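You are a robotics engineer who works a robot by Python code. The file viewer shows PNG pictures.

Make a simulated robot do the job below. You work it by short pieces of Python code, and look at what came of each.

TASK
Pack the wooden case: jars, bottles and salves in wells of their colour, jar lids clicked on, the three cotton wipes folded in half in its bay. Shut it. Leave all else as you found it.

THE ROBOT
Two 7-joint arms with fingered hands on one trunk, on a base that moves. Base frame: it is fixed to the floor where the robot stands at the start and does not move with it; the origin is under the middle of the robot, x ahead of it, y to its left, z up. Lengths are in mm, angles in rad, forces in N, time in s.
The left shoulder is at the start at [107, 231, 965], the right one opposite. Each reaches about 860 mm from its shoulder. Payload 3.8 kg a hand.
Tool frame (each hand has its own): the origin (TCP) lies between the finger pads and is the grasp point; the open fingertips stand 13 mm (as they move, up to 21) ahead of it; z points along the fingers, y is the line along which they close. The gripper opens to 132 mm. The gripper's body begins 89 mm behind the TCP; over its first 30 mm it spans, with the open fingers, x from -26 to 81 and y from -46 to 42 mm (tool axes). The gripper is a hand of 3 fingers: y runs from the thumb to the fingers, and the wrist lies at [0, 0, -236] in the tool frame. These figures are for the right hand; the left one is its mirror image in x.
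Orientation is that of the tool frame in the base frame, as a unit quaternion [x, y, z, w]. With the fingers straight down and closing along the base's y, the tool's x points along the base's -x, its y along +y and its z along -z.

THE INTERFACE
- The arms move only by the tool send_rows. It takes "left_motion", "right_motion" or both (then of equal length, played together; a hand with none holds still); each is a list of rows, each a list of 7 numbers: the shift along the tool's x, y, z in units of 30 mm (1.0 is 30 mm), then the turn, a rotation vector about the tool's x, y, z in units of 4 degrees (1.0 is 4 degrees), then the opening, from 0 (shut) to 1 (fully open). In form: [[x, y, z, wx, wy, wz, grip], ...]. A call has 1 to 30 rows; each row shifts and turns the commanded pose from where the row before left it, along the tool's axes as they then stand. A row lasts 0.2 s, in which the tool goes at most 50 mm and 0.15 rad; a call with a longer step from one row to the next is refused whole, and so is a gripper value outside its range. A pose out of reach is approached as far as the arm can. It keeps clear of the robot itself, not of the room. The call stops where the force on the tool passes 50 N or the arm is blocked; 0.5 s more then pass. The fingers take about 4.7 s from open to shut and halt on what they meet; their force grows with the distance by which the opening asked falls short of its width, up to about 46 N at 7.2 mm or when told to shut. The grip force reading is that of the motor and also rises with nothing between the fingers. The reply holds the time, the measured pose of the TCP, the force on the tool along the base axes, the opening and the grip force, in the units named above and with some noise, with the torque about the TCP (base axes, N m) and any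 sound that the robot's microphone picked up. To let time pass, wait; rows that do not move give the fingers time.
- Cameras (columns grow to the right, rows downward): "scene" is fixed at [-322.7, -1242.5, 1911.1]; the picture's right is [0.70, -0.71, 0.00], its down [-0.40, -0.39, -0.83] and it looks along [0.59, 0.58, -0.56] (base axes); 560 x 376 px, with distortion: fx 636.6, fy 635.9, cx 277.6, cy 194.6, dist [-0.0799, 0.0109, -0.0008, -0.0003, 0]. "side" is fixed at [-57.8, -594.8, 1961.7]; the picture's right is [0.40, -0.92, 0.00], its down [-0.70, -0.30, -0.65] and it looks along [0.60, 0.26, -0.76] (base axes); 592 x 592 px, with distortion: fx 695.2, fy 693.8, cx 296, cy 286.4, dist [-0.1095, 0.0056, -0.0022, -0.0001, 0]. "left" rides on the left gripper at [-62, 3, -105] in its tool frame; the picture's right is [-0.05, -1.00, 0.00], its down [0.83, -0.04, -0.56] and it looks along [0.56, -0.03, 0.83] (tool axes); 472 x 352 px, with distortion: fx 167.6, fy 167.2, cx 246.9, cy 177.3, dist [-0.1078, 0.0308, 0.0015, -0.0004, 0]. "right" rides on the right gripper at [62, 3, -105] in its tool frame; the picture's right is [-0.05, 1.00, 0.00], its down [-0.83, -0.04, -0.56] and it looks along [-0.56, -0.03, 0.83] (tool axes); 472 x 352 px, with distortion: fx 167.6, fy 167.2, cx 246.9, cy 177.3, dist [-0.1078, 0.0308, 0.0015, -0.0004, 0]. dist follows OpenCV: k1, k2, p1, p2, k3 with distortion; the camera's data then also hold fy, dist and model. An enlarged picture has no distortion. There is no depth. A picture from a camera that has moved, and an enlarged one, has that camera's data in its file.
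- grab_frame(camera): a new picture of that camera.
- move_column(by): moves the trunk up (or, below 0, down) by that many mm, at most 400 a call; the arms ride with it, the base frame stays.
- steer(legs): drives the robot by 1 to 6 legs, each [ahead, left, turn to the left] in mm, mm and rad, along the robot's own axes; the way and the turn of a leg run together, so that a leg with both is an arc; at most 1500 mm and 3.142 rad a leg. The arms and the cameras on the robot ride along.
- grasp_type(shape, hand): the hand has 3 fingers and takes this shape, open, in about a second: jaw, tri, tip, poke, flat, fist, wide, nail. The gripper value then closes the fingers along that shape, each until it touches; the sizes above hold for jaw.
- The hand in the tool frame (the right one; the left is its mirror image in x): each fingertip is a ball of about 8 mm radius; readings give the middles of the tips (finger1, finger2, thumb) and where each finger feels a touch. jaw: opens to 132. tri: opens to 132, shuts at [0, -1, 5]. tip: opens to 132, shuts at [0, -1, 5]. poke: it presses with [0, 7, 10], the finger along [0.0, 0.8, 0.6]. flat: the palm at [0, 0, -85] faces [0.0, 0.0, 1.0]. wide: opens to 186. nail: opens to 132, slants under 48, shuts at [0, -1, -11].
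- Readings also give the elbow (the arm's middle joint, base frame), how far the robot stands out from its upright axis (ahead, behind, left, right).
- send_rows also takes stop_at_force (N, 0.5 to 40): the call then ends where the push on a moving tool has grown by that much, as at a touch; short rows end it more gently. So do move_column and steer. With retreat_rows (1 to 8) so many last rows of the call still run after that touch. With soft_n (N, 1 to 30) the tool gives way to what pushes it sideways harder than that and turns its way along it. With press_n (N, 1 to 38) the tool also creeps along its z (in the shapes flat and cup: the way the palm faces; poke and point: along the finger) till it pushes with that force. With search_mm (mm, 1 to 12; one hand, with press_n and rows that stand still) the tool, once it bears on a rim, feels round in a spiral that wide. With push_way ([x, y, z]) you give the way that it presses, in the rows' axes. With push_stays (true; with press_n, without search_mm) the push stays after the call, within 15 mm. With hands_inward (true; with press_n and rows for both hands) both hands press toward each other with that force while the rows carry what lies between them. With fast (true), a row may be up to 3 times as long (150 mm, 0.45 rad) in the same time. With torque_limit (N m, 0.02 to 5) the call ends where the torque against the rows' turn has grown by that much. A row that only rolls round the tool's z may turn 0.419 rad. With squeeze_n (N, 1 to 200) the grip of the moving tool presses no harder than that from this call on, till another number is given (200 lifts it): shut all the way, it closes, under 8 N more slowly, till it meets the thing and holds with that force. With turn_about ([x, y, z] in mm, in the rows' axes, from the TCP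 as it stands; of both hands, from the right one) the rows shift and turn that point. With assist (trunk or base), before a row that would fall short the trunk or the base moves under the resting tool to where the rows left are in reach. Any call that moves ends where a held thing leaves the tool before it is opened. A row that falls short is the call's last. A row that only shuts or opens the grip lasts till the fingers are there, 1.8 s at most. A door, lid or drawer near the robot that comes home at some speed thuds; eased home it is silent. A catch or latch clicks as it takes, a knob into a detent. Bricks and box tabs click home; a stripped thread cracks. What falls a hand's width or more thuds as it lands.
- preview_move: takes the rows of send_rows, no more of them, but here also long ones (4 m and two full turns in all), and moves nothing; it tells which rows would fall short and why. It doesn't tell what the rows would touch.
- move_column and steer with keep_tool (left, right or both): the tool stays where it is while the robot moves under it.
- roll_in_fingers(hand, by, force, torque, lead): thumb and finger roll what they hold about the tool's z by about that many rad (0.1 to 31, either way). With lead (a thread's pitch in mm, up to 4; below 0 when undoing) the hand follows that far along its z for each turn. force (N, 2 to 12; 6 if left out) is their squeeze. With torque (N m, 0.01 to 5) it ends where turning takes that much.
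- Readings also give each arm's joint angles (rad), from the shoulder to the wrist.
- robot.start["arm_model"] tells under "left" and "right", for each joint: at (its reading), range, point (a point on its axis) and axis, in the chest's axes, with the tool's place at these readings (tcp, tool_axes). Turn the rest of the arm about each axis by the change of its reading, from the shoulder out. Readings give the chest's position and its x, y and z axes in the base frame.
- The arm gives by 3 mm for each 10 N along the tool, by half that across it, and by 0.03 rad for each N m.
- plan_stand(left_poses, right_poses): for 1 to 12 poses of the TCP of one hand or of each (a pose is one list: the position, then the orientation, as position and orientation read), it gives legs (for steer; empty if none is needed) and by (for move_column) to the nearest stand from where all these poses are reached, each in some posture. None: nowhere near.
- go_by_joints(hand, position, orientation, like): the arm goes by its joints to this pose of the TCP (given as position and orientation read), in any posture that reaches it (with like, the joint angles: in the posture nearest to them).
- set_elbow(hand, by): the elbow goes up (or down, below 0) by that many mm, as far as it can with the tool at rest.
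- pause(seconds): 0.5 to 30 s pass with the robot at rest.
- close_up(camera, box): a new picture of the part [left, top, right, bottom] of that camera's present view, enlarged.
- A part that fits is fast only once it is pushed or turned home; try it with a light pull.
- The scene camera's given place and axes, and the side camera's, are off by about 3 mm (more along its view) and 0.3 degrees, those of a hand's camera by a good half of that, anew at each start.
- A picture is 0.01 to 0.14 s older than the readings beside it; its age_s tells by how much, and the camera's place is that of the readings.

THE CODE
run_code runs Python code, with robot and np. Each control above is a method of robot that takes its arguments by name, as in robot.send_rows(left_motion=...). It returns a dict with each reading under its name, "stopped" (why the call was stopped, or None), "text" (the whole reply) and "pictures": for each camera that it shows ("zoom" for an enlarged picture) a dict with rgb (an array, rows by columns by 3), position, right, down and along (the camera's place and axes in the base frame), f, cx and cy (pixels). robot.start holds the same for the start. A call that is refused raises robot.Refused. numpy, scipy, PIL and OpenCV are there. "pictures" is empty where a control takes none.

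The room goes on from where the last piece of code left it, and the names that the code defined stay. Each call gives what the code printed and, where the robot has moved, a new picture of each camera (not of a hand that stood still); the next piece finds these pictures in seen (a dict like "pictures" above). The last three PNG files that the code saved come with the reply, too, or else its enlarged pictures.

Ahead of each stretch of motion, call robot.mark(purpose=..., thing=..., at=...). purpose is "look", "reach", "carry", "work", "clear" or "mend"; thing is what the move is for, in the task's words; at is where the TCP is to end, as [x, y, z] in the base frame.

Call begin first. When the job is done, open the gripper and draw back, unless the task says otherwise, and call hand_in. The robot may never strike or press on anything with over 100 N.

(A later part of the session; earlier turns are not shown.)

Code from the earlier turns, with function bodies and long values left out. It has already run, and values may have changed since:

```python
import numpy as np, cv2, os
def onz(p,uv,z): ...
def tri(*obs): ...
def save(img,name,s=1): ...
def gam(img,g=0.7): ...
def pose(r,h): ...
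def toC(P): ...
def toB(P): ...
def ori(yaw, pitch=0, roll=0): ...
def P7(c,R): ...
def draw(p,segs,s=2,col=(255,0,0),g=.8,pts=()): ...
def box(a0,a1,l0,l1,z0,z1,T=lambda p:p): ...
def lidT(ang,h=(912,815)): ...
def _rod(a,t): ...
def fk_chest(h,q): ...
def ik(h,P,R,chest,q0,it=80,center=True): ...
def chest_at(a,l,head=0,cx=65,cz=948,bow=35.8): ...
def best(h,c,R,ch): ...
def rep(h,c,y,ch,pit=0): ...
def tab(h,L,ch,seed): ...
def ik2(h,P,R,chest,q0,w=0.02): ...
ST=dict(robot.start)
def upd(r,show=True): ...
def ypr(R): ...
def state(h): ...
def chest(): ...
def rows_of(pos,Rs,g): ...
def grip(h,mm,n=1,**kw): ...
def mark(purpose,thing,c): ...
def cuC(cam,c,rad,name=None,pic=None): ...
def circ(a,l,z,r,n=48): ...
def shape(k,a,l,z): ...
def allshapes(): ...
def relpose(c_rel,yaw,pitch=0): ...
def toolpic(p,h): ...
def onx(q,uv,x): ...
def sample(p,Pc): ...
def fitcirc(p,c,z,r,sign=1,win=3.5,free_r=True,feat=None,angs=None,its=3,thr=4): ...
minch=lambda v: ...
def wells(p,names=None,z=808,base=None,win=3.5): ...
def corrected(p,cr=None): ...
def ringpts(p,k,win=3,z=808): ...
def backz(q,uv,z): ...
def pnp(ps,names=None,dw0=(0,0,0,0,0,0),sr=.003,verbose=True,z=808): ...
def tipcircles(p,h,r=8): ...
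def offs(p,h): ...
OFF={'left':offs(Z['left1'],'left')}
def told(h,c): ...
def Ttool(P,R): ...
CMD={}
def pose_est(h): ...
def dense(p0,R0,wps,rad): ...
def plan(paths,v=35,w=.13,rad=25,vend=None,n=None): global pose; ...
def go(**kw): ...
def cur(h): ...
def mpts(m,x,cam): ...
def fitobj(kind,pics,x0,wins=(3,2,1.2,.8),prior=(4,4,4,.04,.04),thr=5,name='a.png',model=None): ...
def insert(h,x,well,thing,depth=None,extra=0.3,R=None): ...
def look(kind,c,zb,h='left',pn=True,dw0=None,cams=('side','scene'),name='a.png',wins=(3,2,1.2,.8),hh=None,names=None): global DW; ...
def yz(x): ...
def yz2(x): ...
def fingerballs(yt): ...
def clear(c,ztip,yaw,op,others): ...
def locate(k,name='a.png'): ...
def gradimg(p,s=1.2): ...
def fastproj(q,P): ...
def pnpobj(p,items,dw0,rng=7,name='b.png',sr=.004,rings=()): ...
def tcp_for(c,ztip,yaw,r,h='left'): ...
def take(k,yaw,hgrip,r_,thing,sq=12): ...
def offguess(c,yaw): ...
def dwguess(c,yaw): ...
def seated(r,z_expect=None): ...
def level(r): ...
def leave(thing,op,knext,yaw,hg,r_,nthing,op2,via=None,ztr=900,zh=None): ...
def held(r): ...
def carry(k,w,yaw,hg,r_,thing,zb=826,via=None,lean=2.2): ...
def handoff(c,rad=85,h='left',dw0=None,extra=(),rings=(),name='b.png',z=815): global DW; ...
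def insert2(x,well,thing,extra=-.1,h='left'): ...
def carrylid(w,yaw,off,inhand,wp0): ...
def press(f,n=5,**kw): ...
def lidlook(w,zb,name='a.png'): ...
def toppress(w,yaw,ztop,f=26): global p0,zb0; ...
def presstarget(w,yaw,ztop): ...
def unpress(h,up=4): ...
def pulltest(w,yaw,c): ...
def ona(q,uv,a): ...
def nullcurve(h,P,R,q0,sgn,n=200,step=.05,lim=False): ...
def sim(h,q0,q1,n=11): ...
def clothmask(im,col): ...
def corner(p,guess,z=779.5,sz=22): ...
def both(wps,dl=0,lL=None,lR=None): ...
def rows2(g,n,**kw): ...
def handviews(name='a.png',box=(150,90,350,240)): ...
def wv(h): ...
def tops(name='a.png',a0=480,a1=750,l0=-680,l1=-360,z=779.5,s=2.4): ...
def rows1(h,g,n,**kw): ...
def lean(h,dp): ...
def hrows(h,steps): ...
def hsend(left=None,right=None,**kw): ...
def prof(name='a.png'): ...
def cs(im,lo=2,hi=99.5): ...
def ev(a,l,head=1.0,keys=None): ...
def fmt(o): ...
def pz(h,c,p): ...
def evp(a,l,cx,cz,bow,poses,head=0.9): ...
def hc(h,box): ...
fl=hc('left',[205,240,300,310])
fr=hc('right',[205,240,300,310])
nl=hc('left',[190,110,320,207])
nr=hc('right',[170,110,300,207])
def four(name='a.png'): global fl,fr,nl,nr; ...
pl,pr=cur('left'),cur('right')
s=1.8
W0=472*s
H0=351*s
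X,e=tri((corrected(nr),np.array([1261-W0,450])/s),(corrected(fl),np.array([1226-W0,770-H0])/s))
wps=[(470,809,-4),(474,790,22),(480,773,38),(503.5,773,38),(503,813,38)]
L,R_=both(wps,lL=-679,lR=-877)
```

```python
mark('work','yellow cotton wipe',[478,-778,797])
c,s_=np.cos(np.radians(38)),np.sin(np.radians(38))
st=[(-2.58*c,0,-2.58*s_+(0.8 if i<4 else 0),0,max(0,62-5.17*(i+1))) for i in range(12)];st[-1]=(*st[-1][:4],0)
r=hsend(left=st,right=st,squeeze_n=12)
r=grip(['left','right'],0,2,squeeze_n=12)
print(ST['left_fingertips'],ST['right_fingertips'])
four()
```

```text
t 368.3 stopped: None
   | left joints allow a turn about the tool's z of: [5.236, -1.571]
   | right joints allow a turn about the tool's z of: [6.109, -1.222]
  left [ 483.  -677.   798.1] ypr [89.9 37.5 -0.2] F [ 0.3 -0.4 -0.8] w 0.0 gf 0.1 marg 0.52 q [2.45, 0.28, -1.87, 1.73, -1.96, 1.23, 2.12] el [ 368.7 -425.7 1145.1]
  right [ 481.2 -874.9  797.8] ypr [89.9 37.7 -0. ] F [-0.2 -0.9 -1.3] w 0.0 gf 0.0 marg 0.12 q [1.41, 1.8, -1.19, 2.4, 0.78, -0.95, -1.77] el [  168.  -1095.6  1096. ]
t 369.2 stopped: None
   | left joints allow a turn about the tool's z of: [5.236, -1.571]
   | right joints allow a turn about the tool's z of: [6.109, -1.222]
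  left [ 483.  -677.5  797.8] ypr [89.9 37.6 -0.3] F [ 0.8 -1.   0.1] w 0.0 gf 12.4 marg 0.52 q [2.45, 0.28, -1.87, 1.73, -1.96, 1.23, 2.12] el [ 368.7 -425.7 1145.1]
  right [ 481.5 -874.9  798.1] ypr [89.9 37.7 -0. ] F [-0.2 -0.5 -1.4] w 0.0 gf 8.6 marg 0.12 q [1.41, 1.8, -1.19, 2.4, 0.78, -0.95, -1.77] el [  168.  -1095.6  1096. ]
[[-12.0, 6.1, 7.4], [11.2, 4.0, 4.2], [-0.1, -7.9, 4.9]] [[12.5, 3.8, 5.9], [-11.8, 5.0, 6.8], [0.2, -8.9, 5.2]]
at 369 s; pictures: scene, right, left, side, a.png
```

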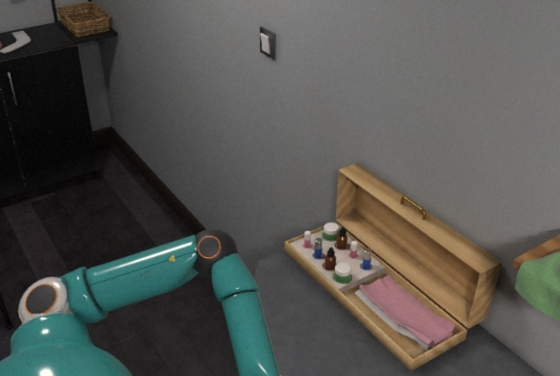

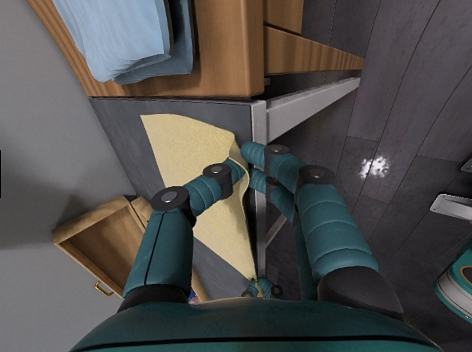

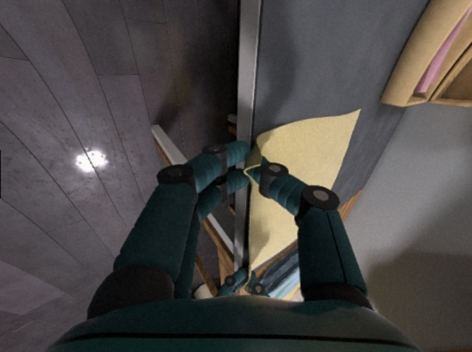

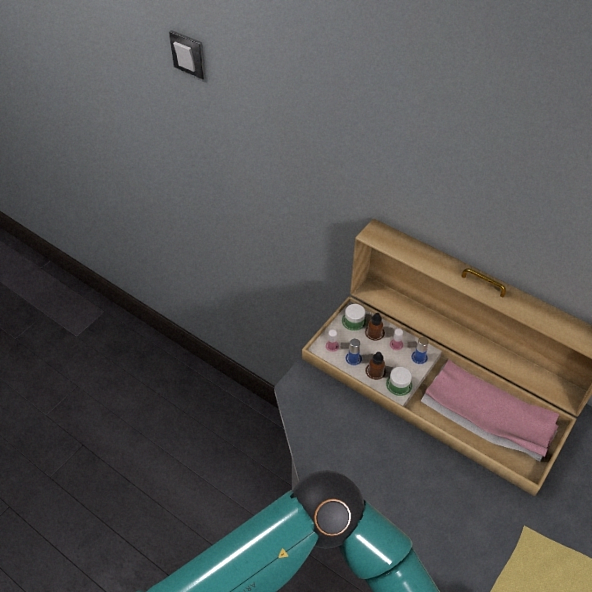

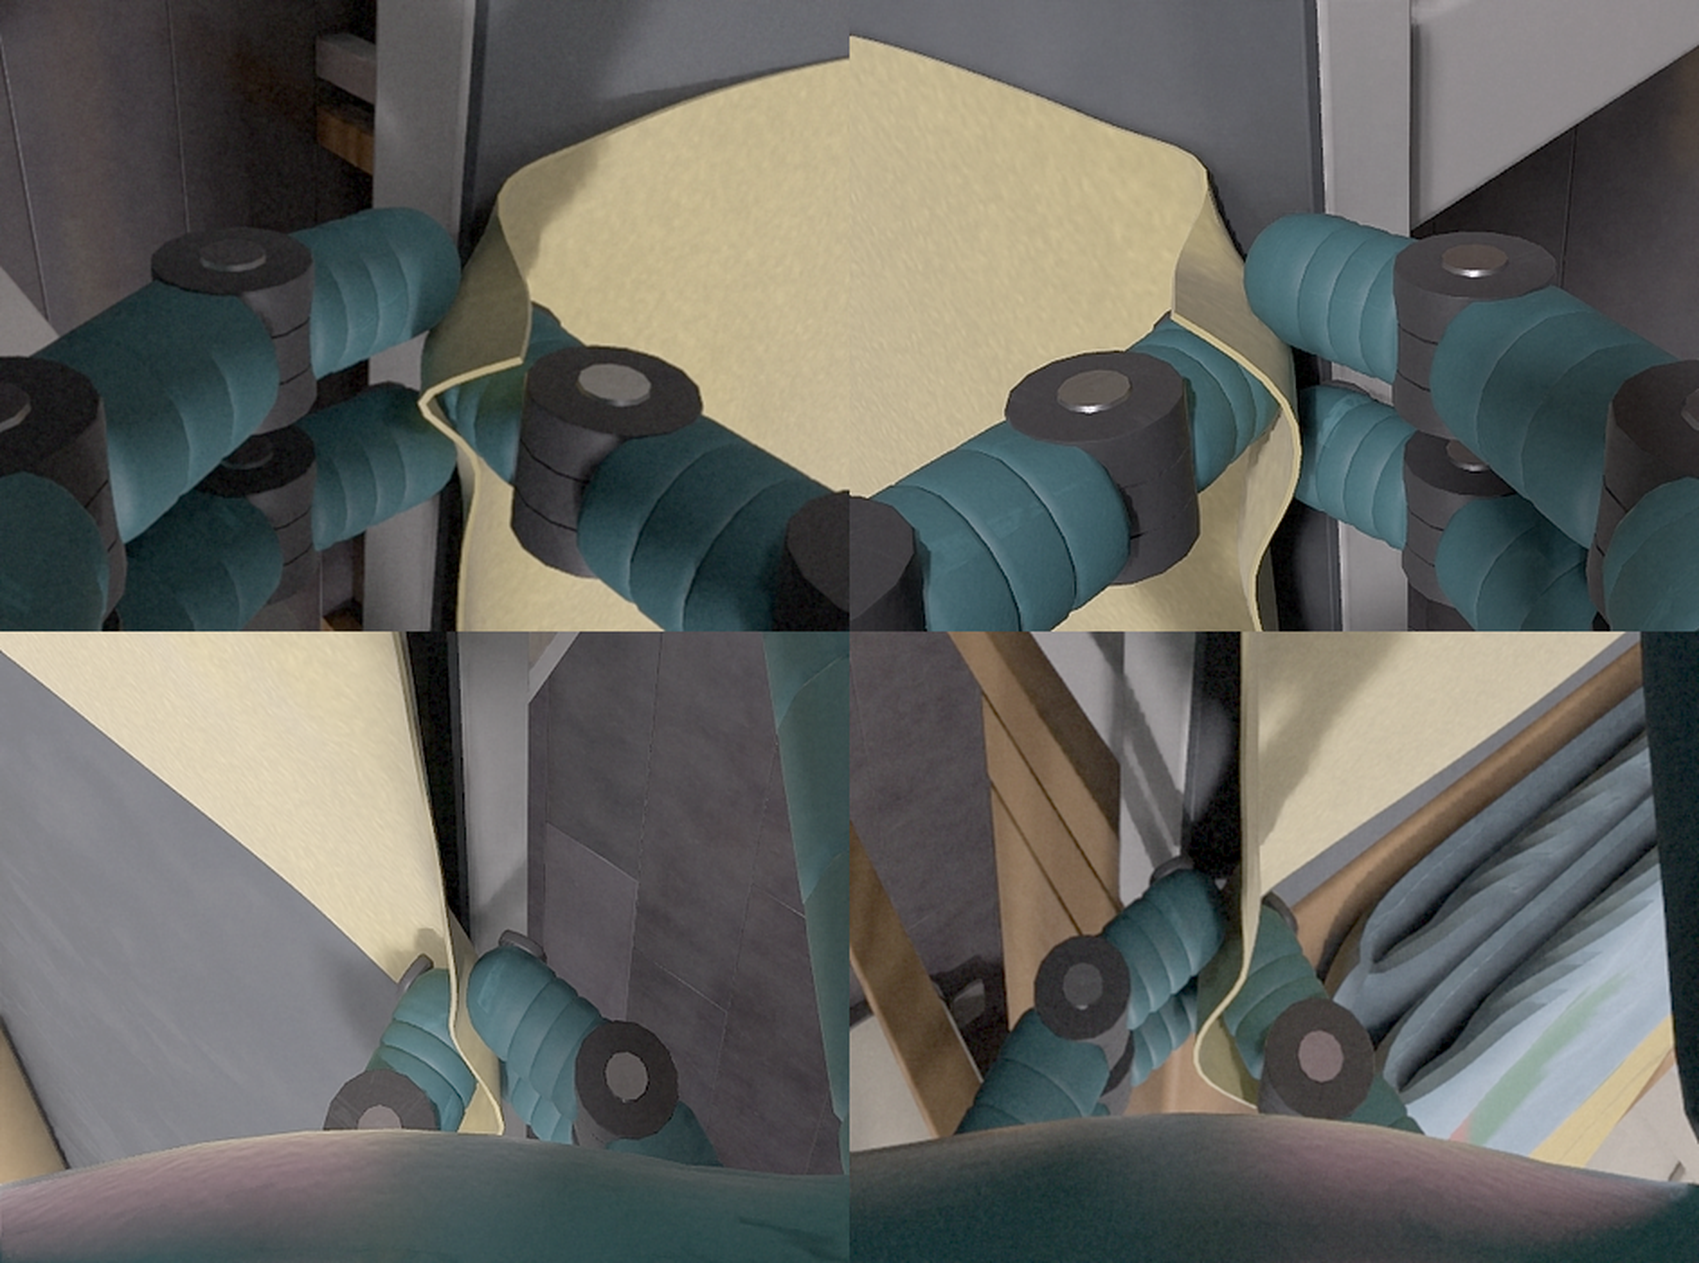

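```python
CMD.clear()
mark('carry','yellow cotton wipe',[795,-499,1048])
L=[(told('left',[492,-680,840]),ori(90,35)),(told('left',[560,-680,1030]),ori(90,25)),(told('left',[560,-474,1050]),ori(90,22))]
R_=[(told('right',[492,-876,840]),ori(90,35)),(told('right',[560,-875.5,1030]),ori(90,25)),(told('right',[560,-669.5,1050]),ori(90,22))]
go(left=L,right=R_,v=[14,24,24],rad=50,preview=True)
r=go(left=L,right=R_,v=[14,24,24],rad=50)
assert not r['stopped'] and ST['left_grip_force']>6 and ST['right_grip_force']>6
handviews('c.png',(150,60,350,290))
```

```text
22 rows; every row is in reach
left fingertips at the last pose, as now bent (base frame): [[448.0, -572.0, 1045.0], [443.0, -595.0, 1047.0], [457.0, -586.0, 1052.0]]
right fingertips at the last pose, as now bent (base frame): [[399.0, -785.0, 1045.0], [404.0, -761.0, 1044.0], [413.0, -776.0, 1051.0]]
t 374.1 stopped: None
   | left joints allow a turn about the tool's z of: [4.014, -1.92]
   | right joints allow a turn about the tool's z of: [5.061, -0.873]
  left [ 564.4 -472.2 1052.8] ypr [90.2 22.4  0.3] F [ 0.3 -0.7 -0.6] w 0.0 gf 12.3 marg 0.36 q [2.61, 0.99, -1.57, 1.58, -1.37, 1.5, 1.14] el [ 327.9 -215.5 1230.1]
  right [ 562.5 -666.4 1052.2] ypr [89.9 22.1 -0.1] F [-0.3 -0.6 -0.9] w 0.0 gf 12.4 marg 0.22 q [2.27, 1.01, -1.07, 1.63, 1.54, -1.79, -2.02] el [ 356.1 -915.2 1155.7]
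at 374 s; pictures: scene, right, left, side, c.png
```

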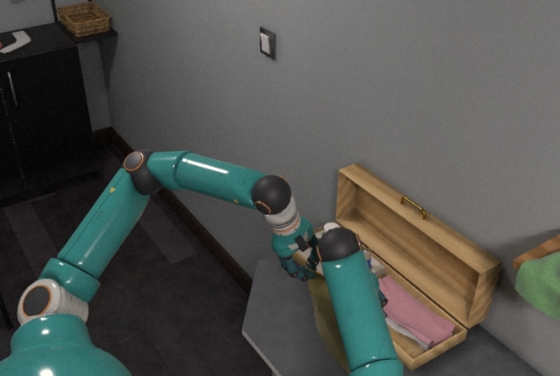

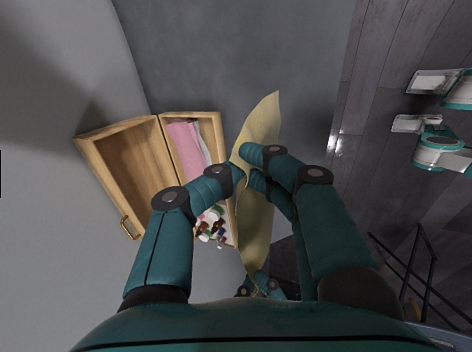

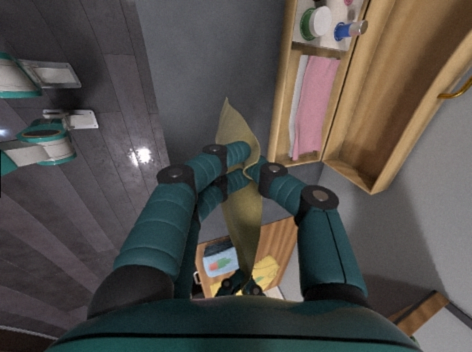

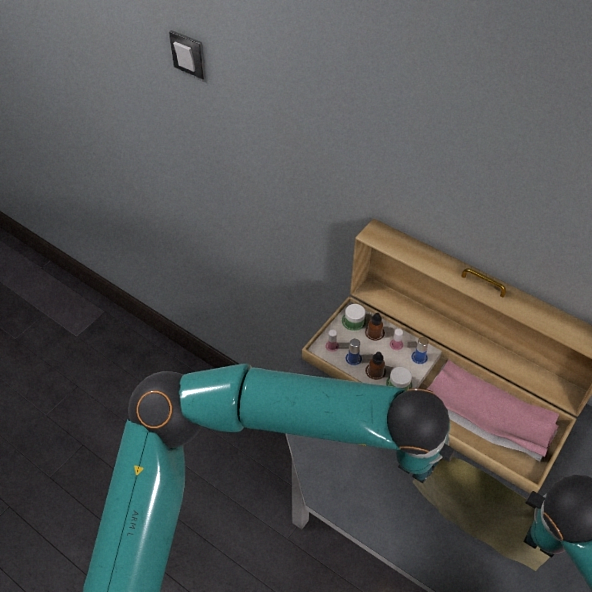

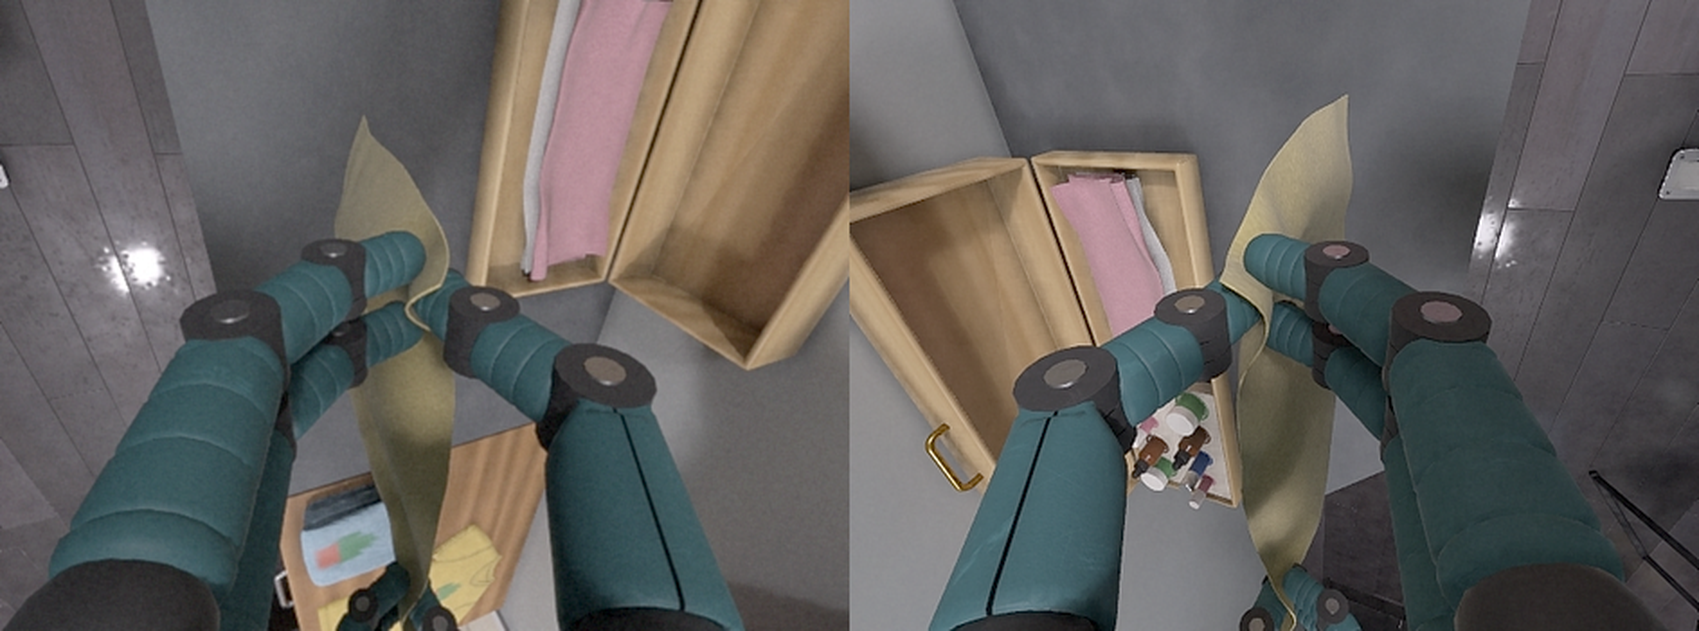

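```python
r=robot.steer(legs=[[232,70,0]]);upd(r);CMD.clear()
print(toC([*ST['robot x, y, heading'][:2],0]),ST['robot x, y, heading'][2])
OFF['left']=np.array([-5.5,-3.,-4.]);OFF['right']=np.array([-3.3,-2.,-3.])
z2=cuC('side',[810,-500,920],200);save(gam(z2['rgb'],.7),'b.png',1.6)
zs=cuC('scene',[810,-500,920],170);save(gam(zs['rgb'],.7),'a.png',1.8)
hl=hc('left',[150,60,350,260]);hr=hc('right',[150,60,350,260]);save(np.hstack([gam(hl['rgb'],.7),gam(hr['rgb'],.7)]),'c.png',1.8)
```

```text
t 377.0 stopped: None
  left [ 790.3 -401.2 1052.6] ypr [90.5 22.2  0.5] F [-0.  -0.3 -0.3] w 0.0 gf 11.4 marg 0.36 q [2.61, 0.99, -1.57, 1.58, -1.37, 1.5, 1.14] el [ 553.  -145.7 1230. ]
  right [ 789.4 -595.5 1051.6] ypr [90.2 22.   0. ] F [-0.3 -0.8 -1.1] w 0.0 gf 11.6 marg 0.22 q [2.27, 1.01, -1.07, 1.63, 1.54, -1.79, -2.02] el [ 583.4 -845.1 1156. ]
[ 205.9 -483.7    0. ] -0.213
at 378 s; pictures: scene, right, left, side, b.png, a.png, c.png
```

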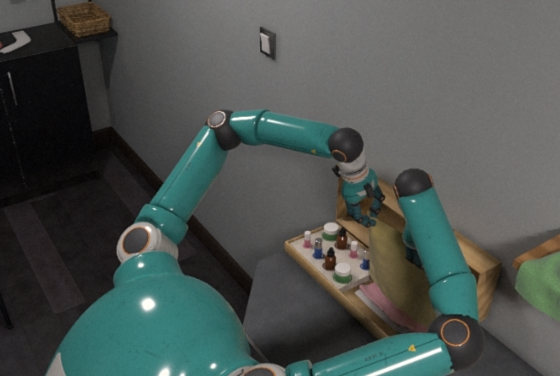

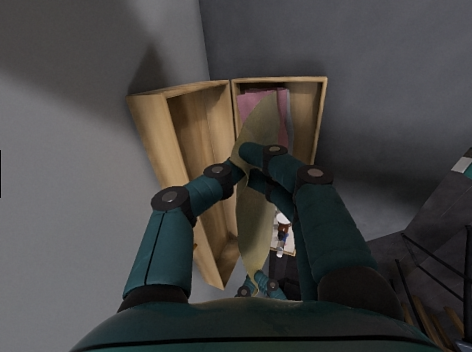

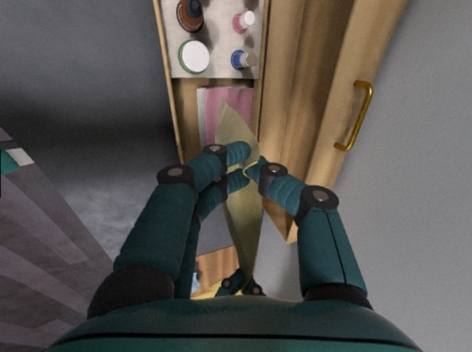

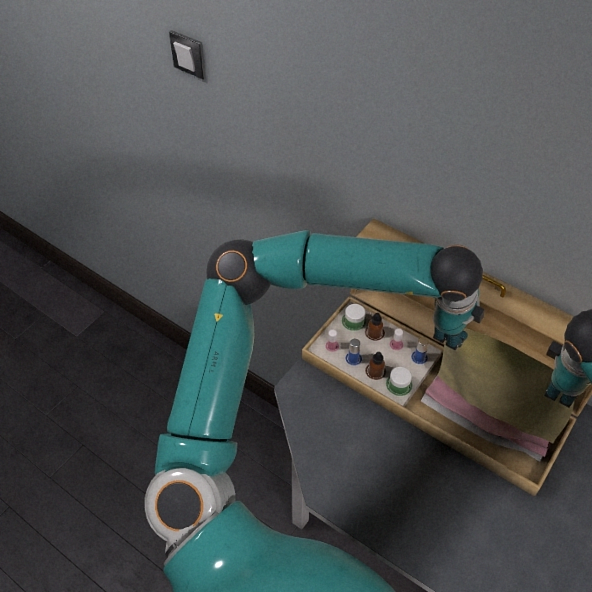

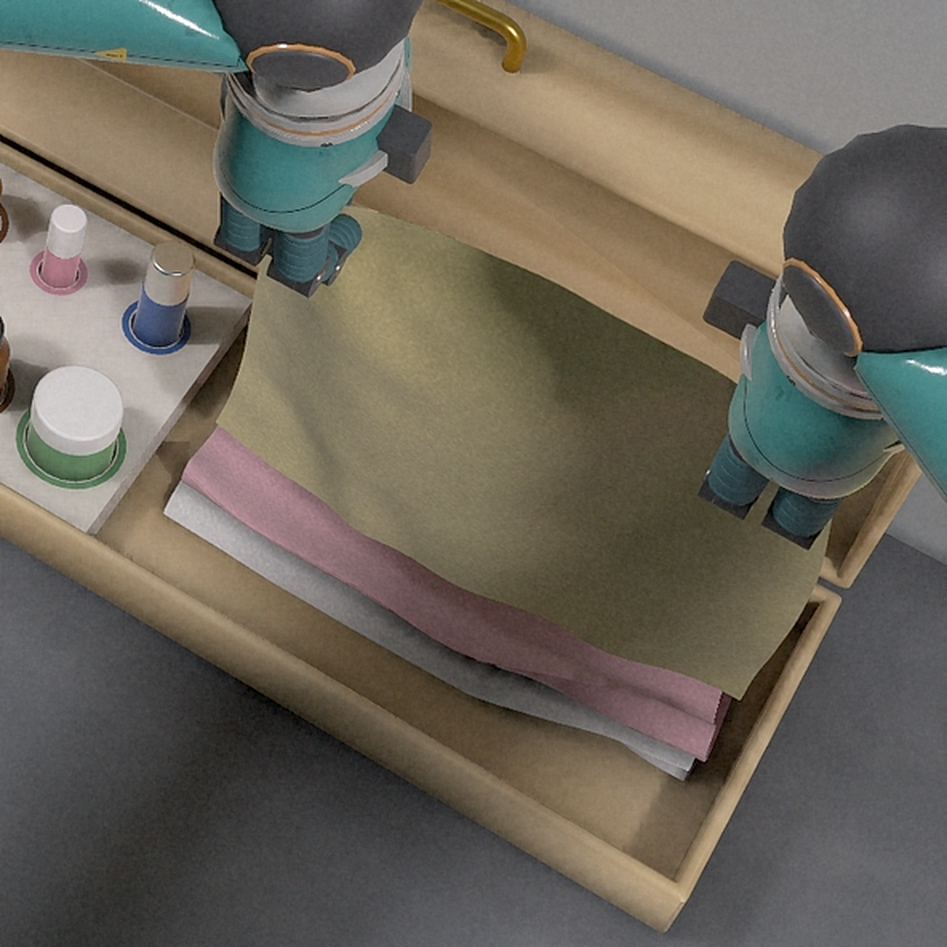

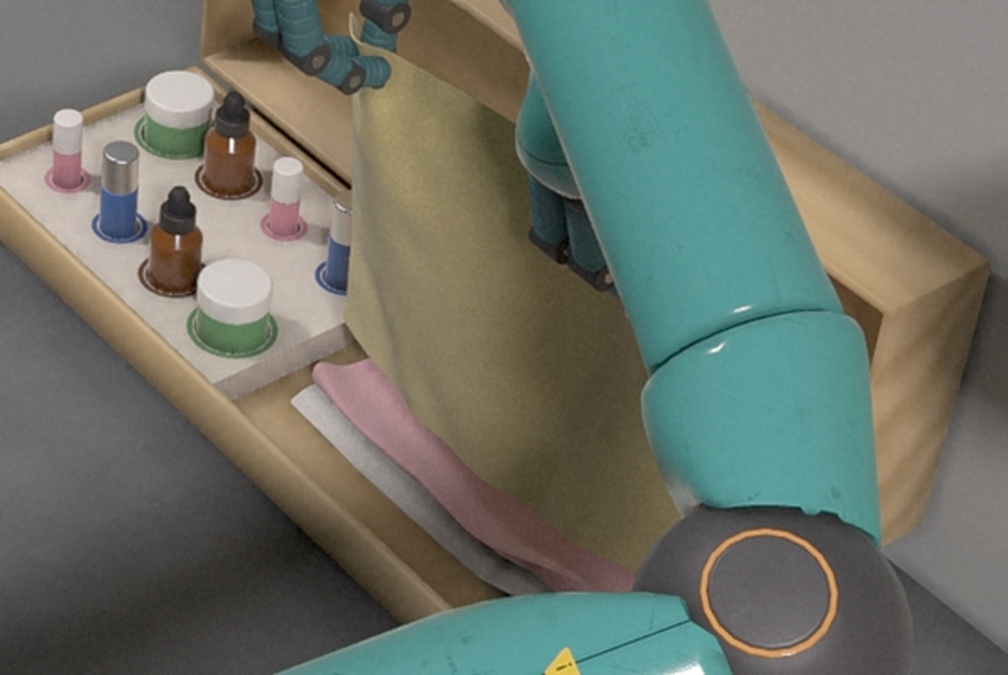

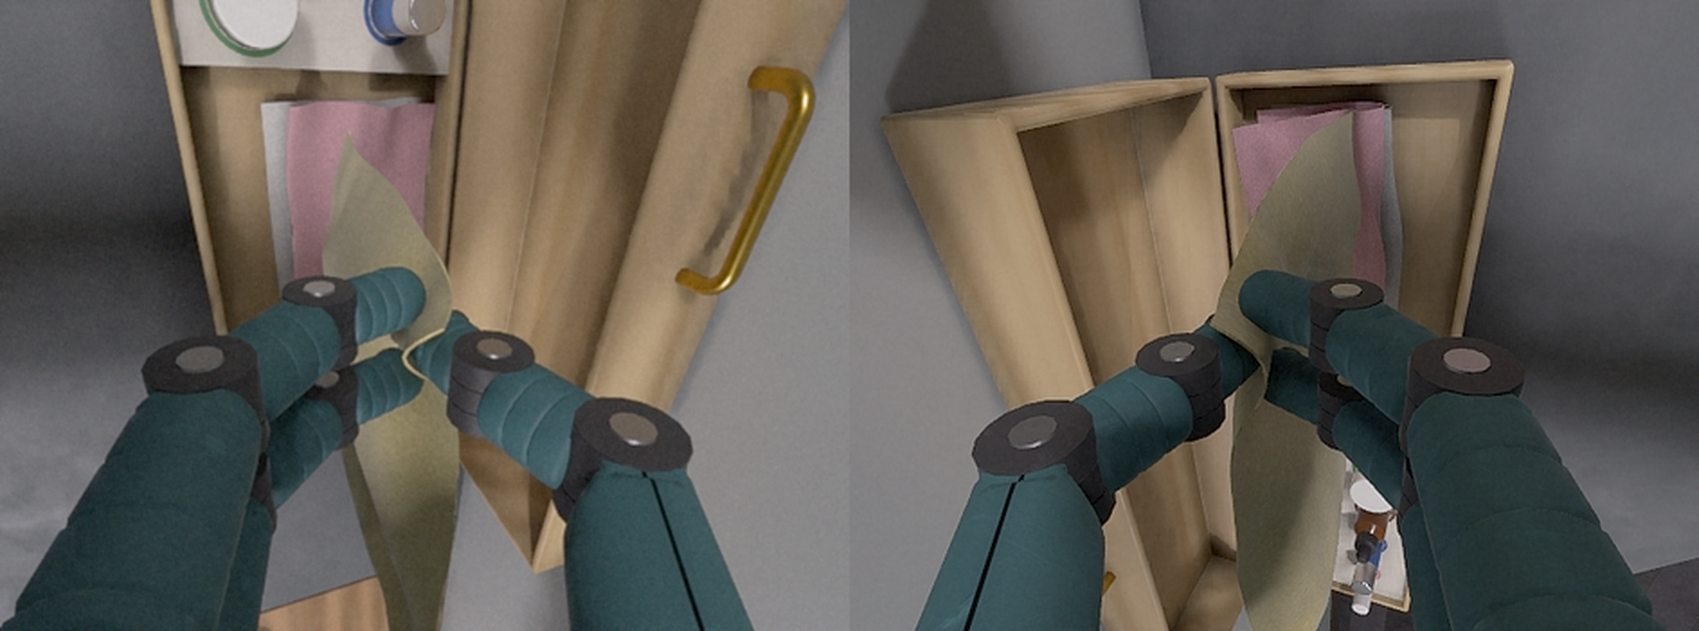

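```python
qd=corrected(z2);qs=corrected(zs)
X,e=tri((qd,np.array([741,699])/1.6),(corrected(hr),np.array([1352-849.6,110])/1.8));print('BR',toC(X),e)
X,e=tri((qd,np.array([215,423])/1.6),(qs,np.array([345,322])/1.8));print('BL',toC(X),e)
X,e=tri((qd,np.array([215,423])/1.6),(corrected(hl),np.array([349,133])/1.8));print('BL',toC(X),e)
for v in[(350,520),(470,592),(600,645)]:
    print(v,toC(onz(qd,np.array(v)/1.6,845)))
print(cur('left')+OFF['left'],cur('right')+OFF['right'])
```

```text
BR [ 814.1 -628.2  851.1] [0.4 0.4]
BL [ 817.  -381.5  835.8] [1.6 1.6]
BL [ 828.7 -382.3  821.9] [5.4 5.4]
(350, 520) [ 799.6 -455.4  845. ]
(470, 592) [ 797.9 -513.7  845. ]
(600, 645) [ 807.1 -569.6  845. ]
[ 784.8 -404.2 1048.6] [ 786.1 -597.5 1048.6]
at 378 s; pictures: none, as the robot has not moved
```

```python
mark('work','yellow cotton wipe',[756,-496,903])
wps=[(864,1038,20),(866,1008,20),(828,978,18),(756,903,14)]
L,R_=both(wps,lL=-400,lR=-593.5)
go(left=L,right=R_,v=[20,14,16,16],rad=12,preview=True)
r=go(left=L,right=R_,v=[20,14,16,16],rad=12)
z2=cuC('side',[825,-500,800],170);save(gam(z2['rgb'],.7),'b.png',1.6)
tops('a.png',730,930,-660,-350,799,2.4)
handviews('c.png',(150,60,350,260))
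```

```text
18 rows; every row is in reach
left fingertips at the last pose, as now bent (base frame): [[656.0, -541.0, 899.0], [651.0, -565.0, 901.0], [665.0, -556.0, 904.0]]
right fingertips at the last pose, as now bent (base frame): [[609.0, -755.0, 900.0], [611.0, -731.0, 899.0], [620.0, -745.0, 904.0]]
t 382.4 stopped: None
   | left joints allow a turn about the tool's z of: [4.189, -1.745]
   | right joints allow a turn about the tool's z of: [4.887, -1.047]
  left [ 760.9 -397.1  907.4] ypr [90.  13.7 -0.1] F [ 0.6 -0.6 -0.5] w 0.0 gf 11.9 marg 0.57 q [2.4, 1.01, -1.64, 1.78, -1.44, 1.33, 1.26] el [ 576.9 -128.2 1173.2]
  right [ 759.4 -591.8  905.8] ypr [89.9 14.   0.1] F [-0.5 -0.7 -0.2] w 0.0 gf 12.2 marg 0.37 q [2.03, 1.03, -1.14, 1.83, 1.49, -1.64, -1.88] el [ 590.1 -865.9 1088.9]
at 383 s; pictures: scene, right, left, side, b.png, a.png, c.png
```

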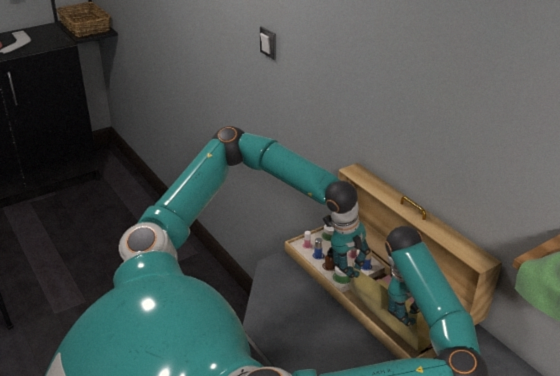

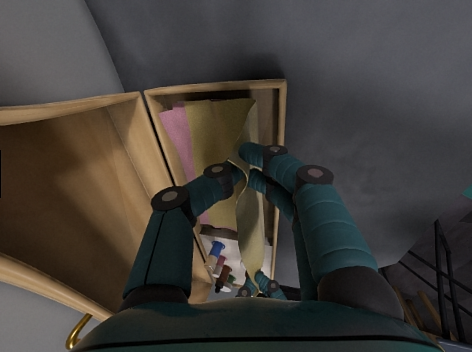

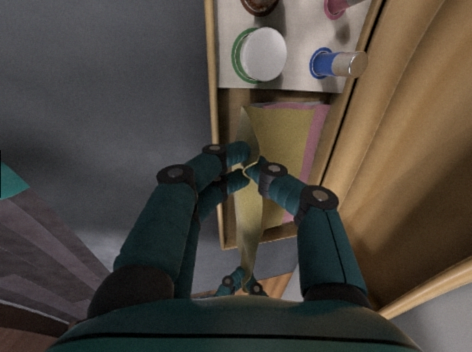

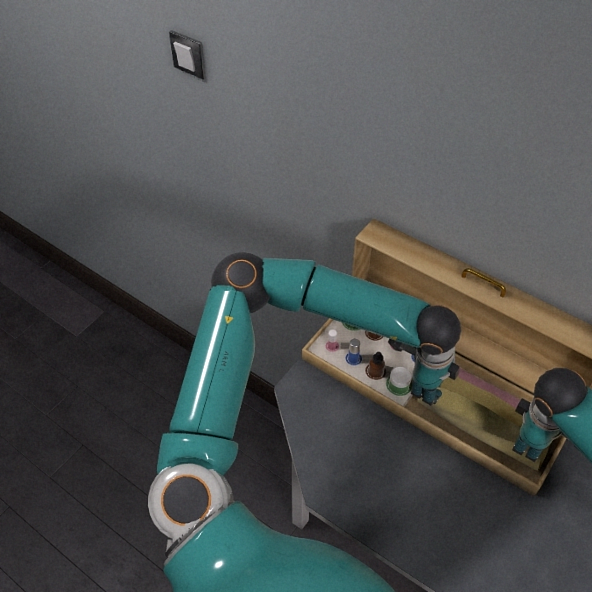

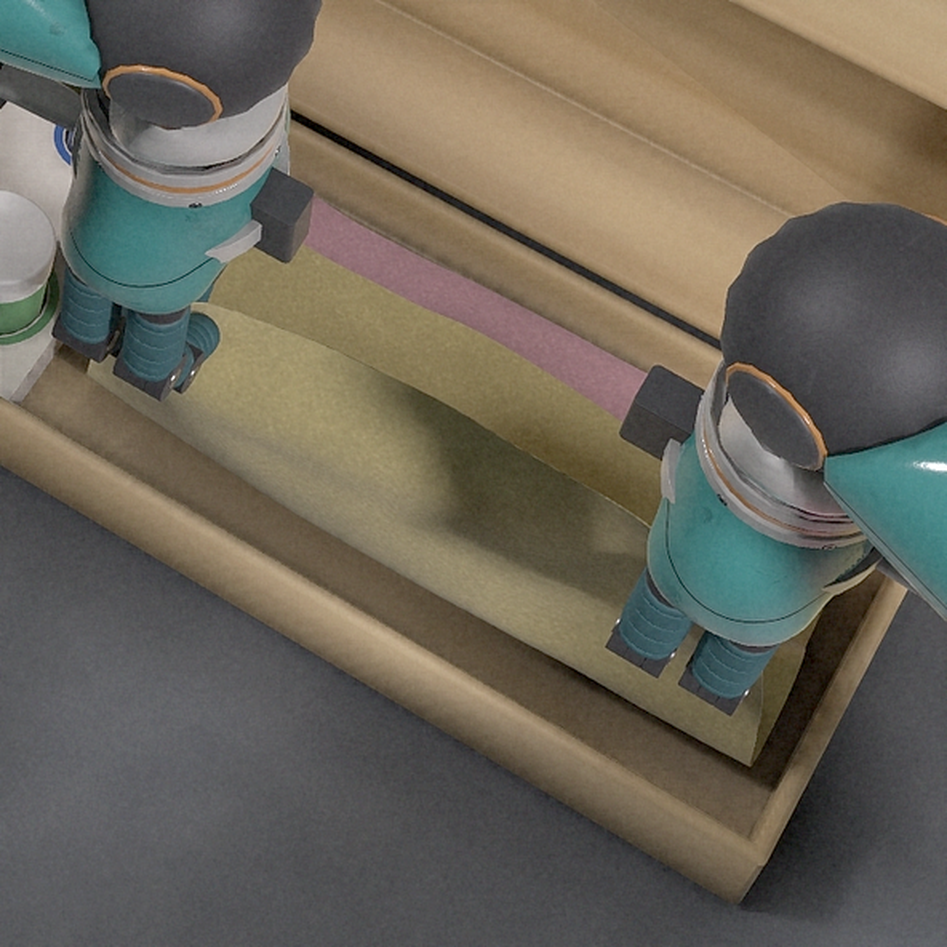

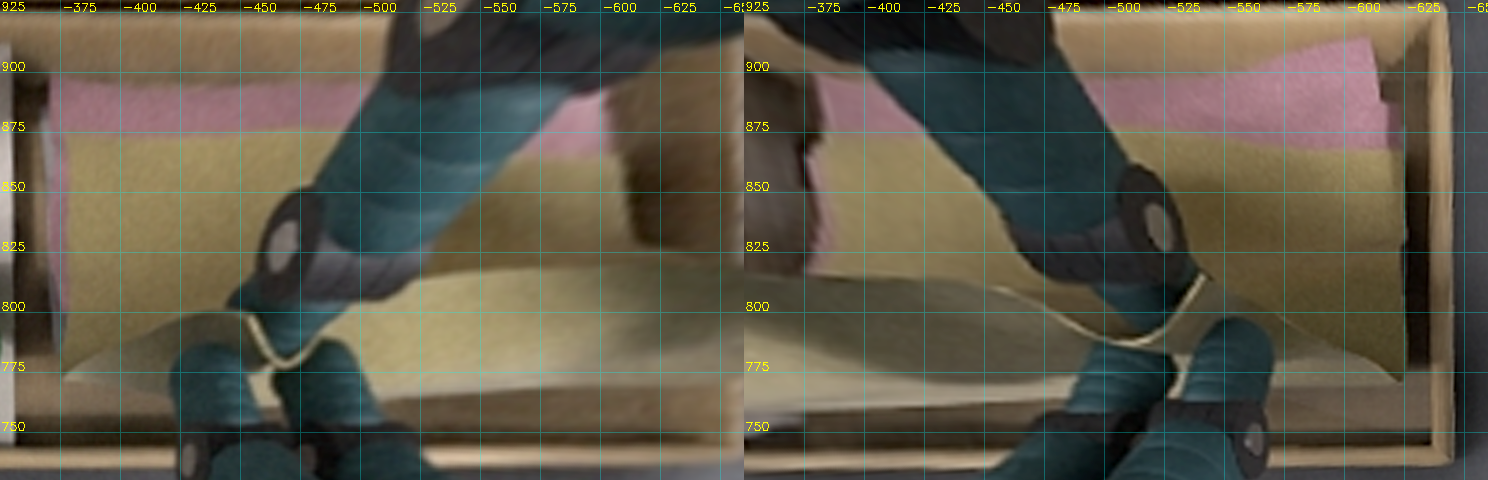

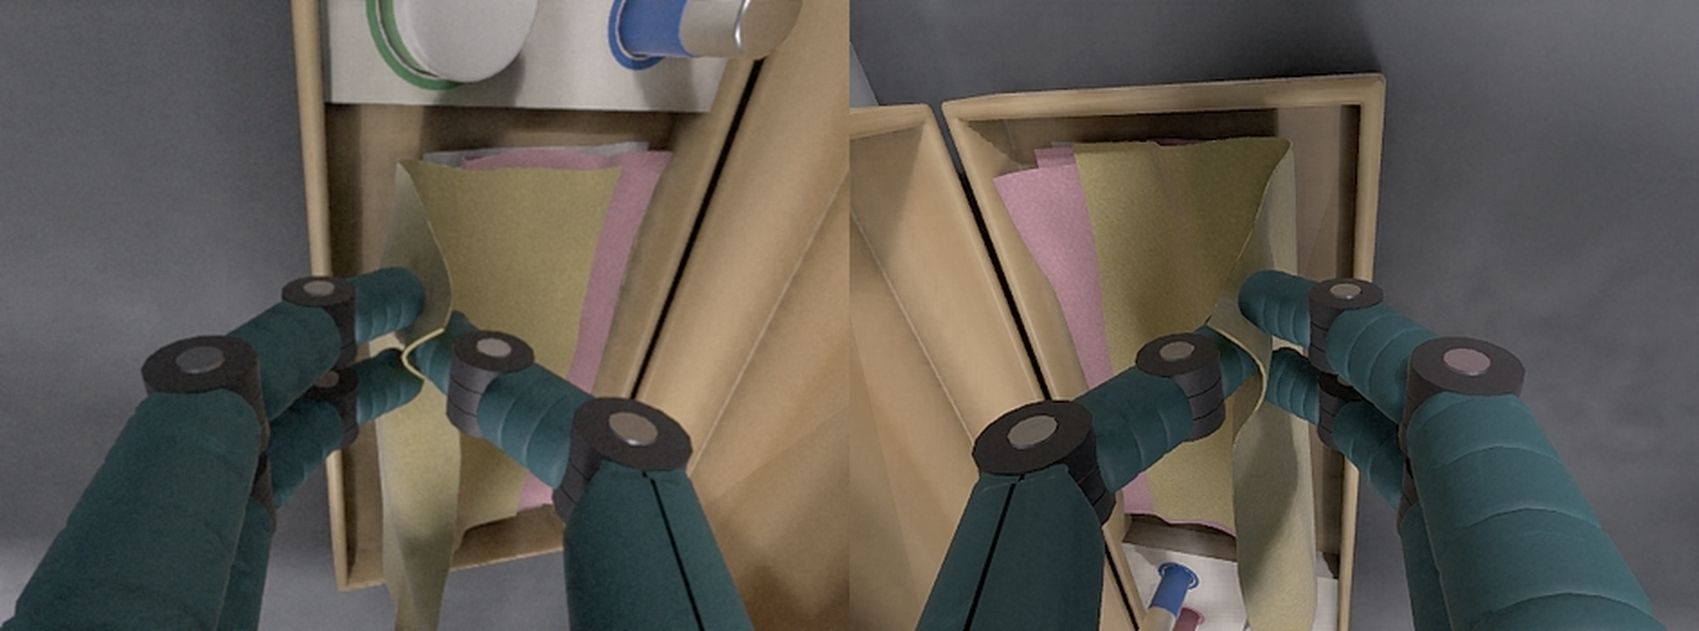

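```python
mark('work','yellow cotton wipe',[834,-496,829])
wps=[(792,890,10),(820,866,6),(834,829,3)]
L,R_=both(wps,lL=-399.5,lR=-594)
r=go(left=L,right=R_,v=[15,14,11],rad=25)
tops('a.png',730,930,-660,-350,803,2.4)
handviews('c.png',(150,90,350,240))
```

```text
t 385.2 stopped: None
   | left joints allow a turn about the tool's z of: [3.84, -2.094]
   | right joints allow a turn about the tool's z of: [5.236, -0.698]
  left [ 839.5 -396.4  832.5] ypr [89.8  3.1  0. ] F [ 0.  -0.1 -0.2] w 0.0 gf 12.3 marg 0.63 q [2.21, 0.76, -1.63, 1.21, -1.33, 1.38, 0.88] el [ 616.1 -189.2 1108.1]
  right [ 838.1 -592.3  832. ] ypr [90.1  3.2 -0.1] F [-0.3 -0.3  0. ] w 0.0 gf 12.0 marg 0.40 q [1.96, 0.8, -1.2, 1.27, 1.5, -1.61, -2.25] el [ 616.7 -807.  1047. ]
at 385 s; pictures: scene, right, left, side, a.png, c.png
```

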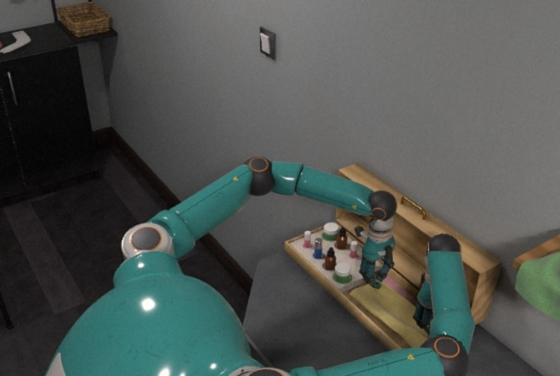

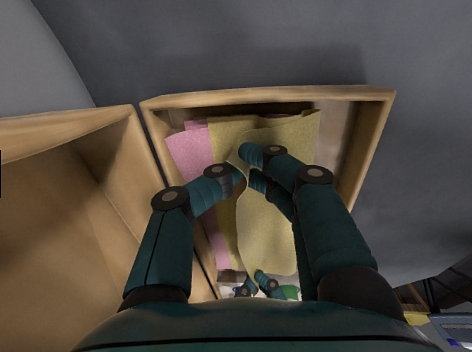

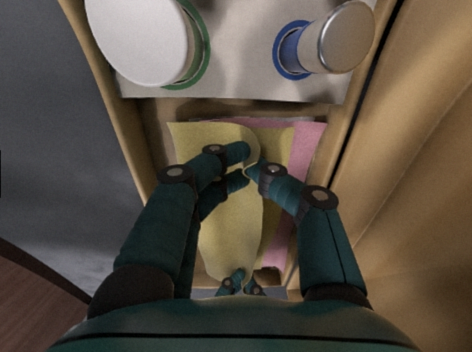

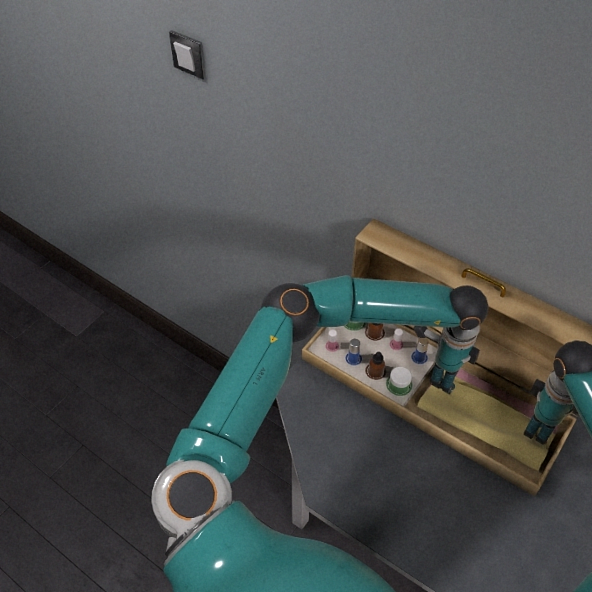

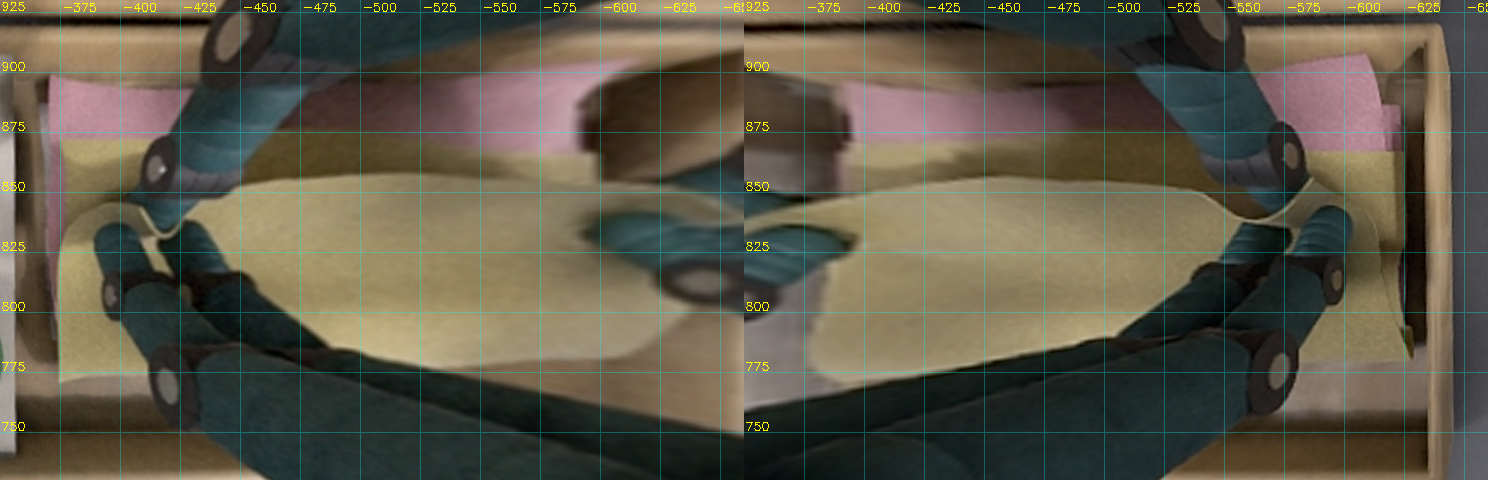

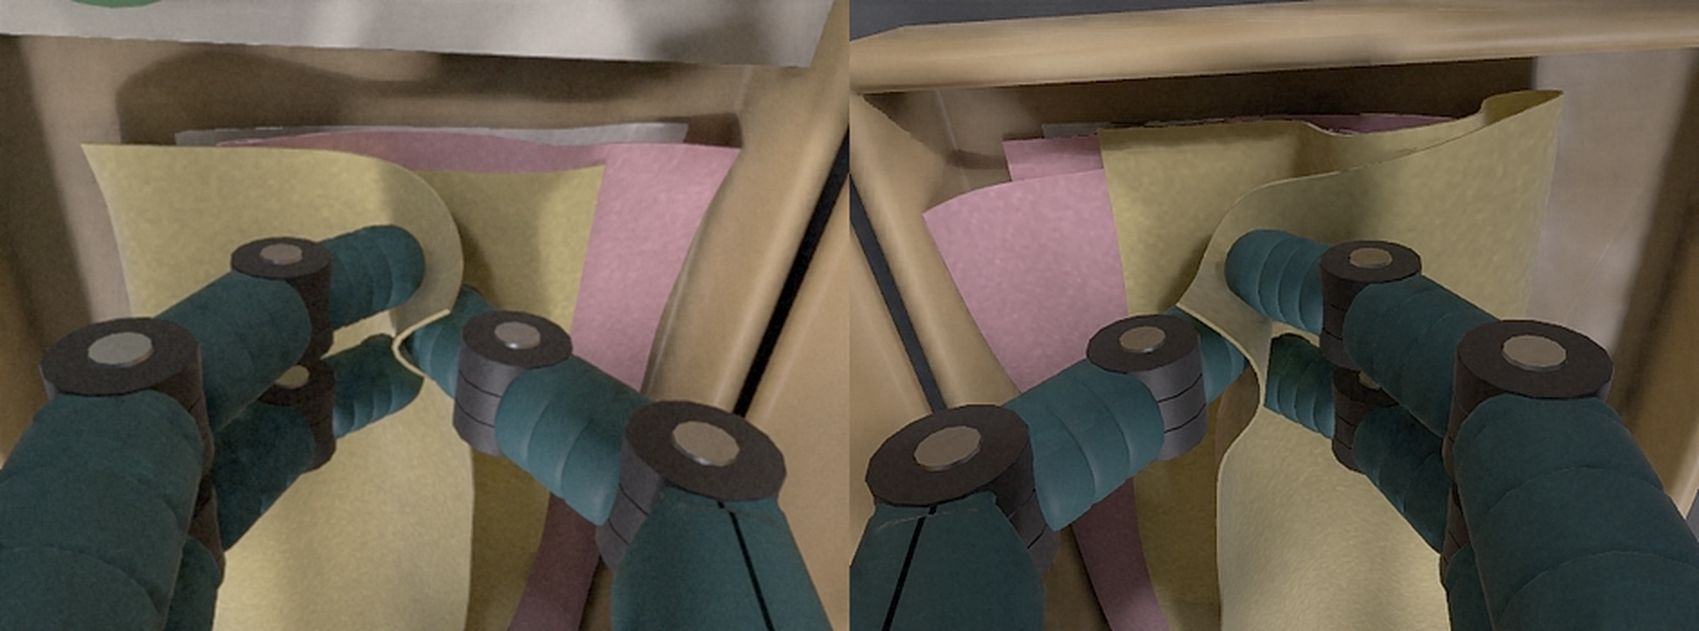

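```python
mark('clear','yellow cotton wipe',[815,-496,905])
st=[(0,0,0,0,26),(0,0,0,0,26),(0,0,0,0,26),(0,0,0,0,26),(0,0,0,0,26),(3,0,7,1,26),(2,0,14,2,28),(-3,0,20,2,32),(-9,0,20,3,36),(-10,0,14,2,40)]
r=hsend(left=st,right=st)
z2=cuC('side',[825,-500,800],170);save(gam(z2['rgb'],.7),'b.png',1.6)
tops('a.png',730,930,-660,-350,803,2.4)
a_=hc('left',[180,85,330,290]);b_=hc('right',[165,85,315,290])
save(np.hstack([gam(a_['rgb'],.6),gam(b_['rgb'],.6)]),'c.png',1.9)
```

```text
t 388.4 stopped: None
   | left joints allow a turn about the tool's z of: [4.014, -1.92]
   | right joints allow a turn about the tool's z of: [5.061, -0.873]
  left [ 822.9 -396.   907.8] ypr [89.9 13.1  0. ] F [ 0.5 -0.5 -0.5] w 39.4 gf 0.1 marg 0.61 q [2.36, 0.91, -1.65, 1.49, -1.4, 1.34, 1.06] el [ 592.3 -156.6 1162. ]
  right [ 820.7 -592.1  906.8] ypr [90.1 13.3  0.1] F [-0.3 -0.6 -0.3] w 39.3 gf 0.2 marg 0.39 q [2.05, 0.94, -1.17, 1.54, 1.47, -1.62, -2.08] el [ 603.5 -838.6 1087. ]
at 388 s; pictures: scene, right, left, side, b.png, a.png, c.png
```

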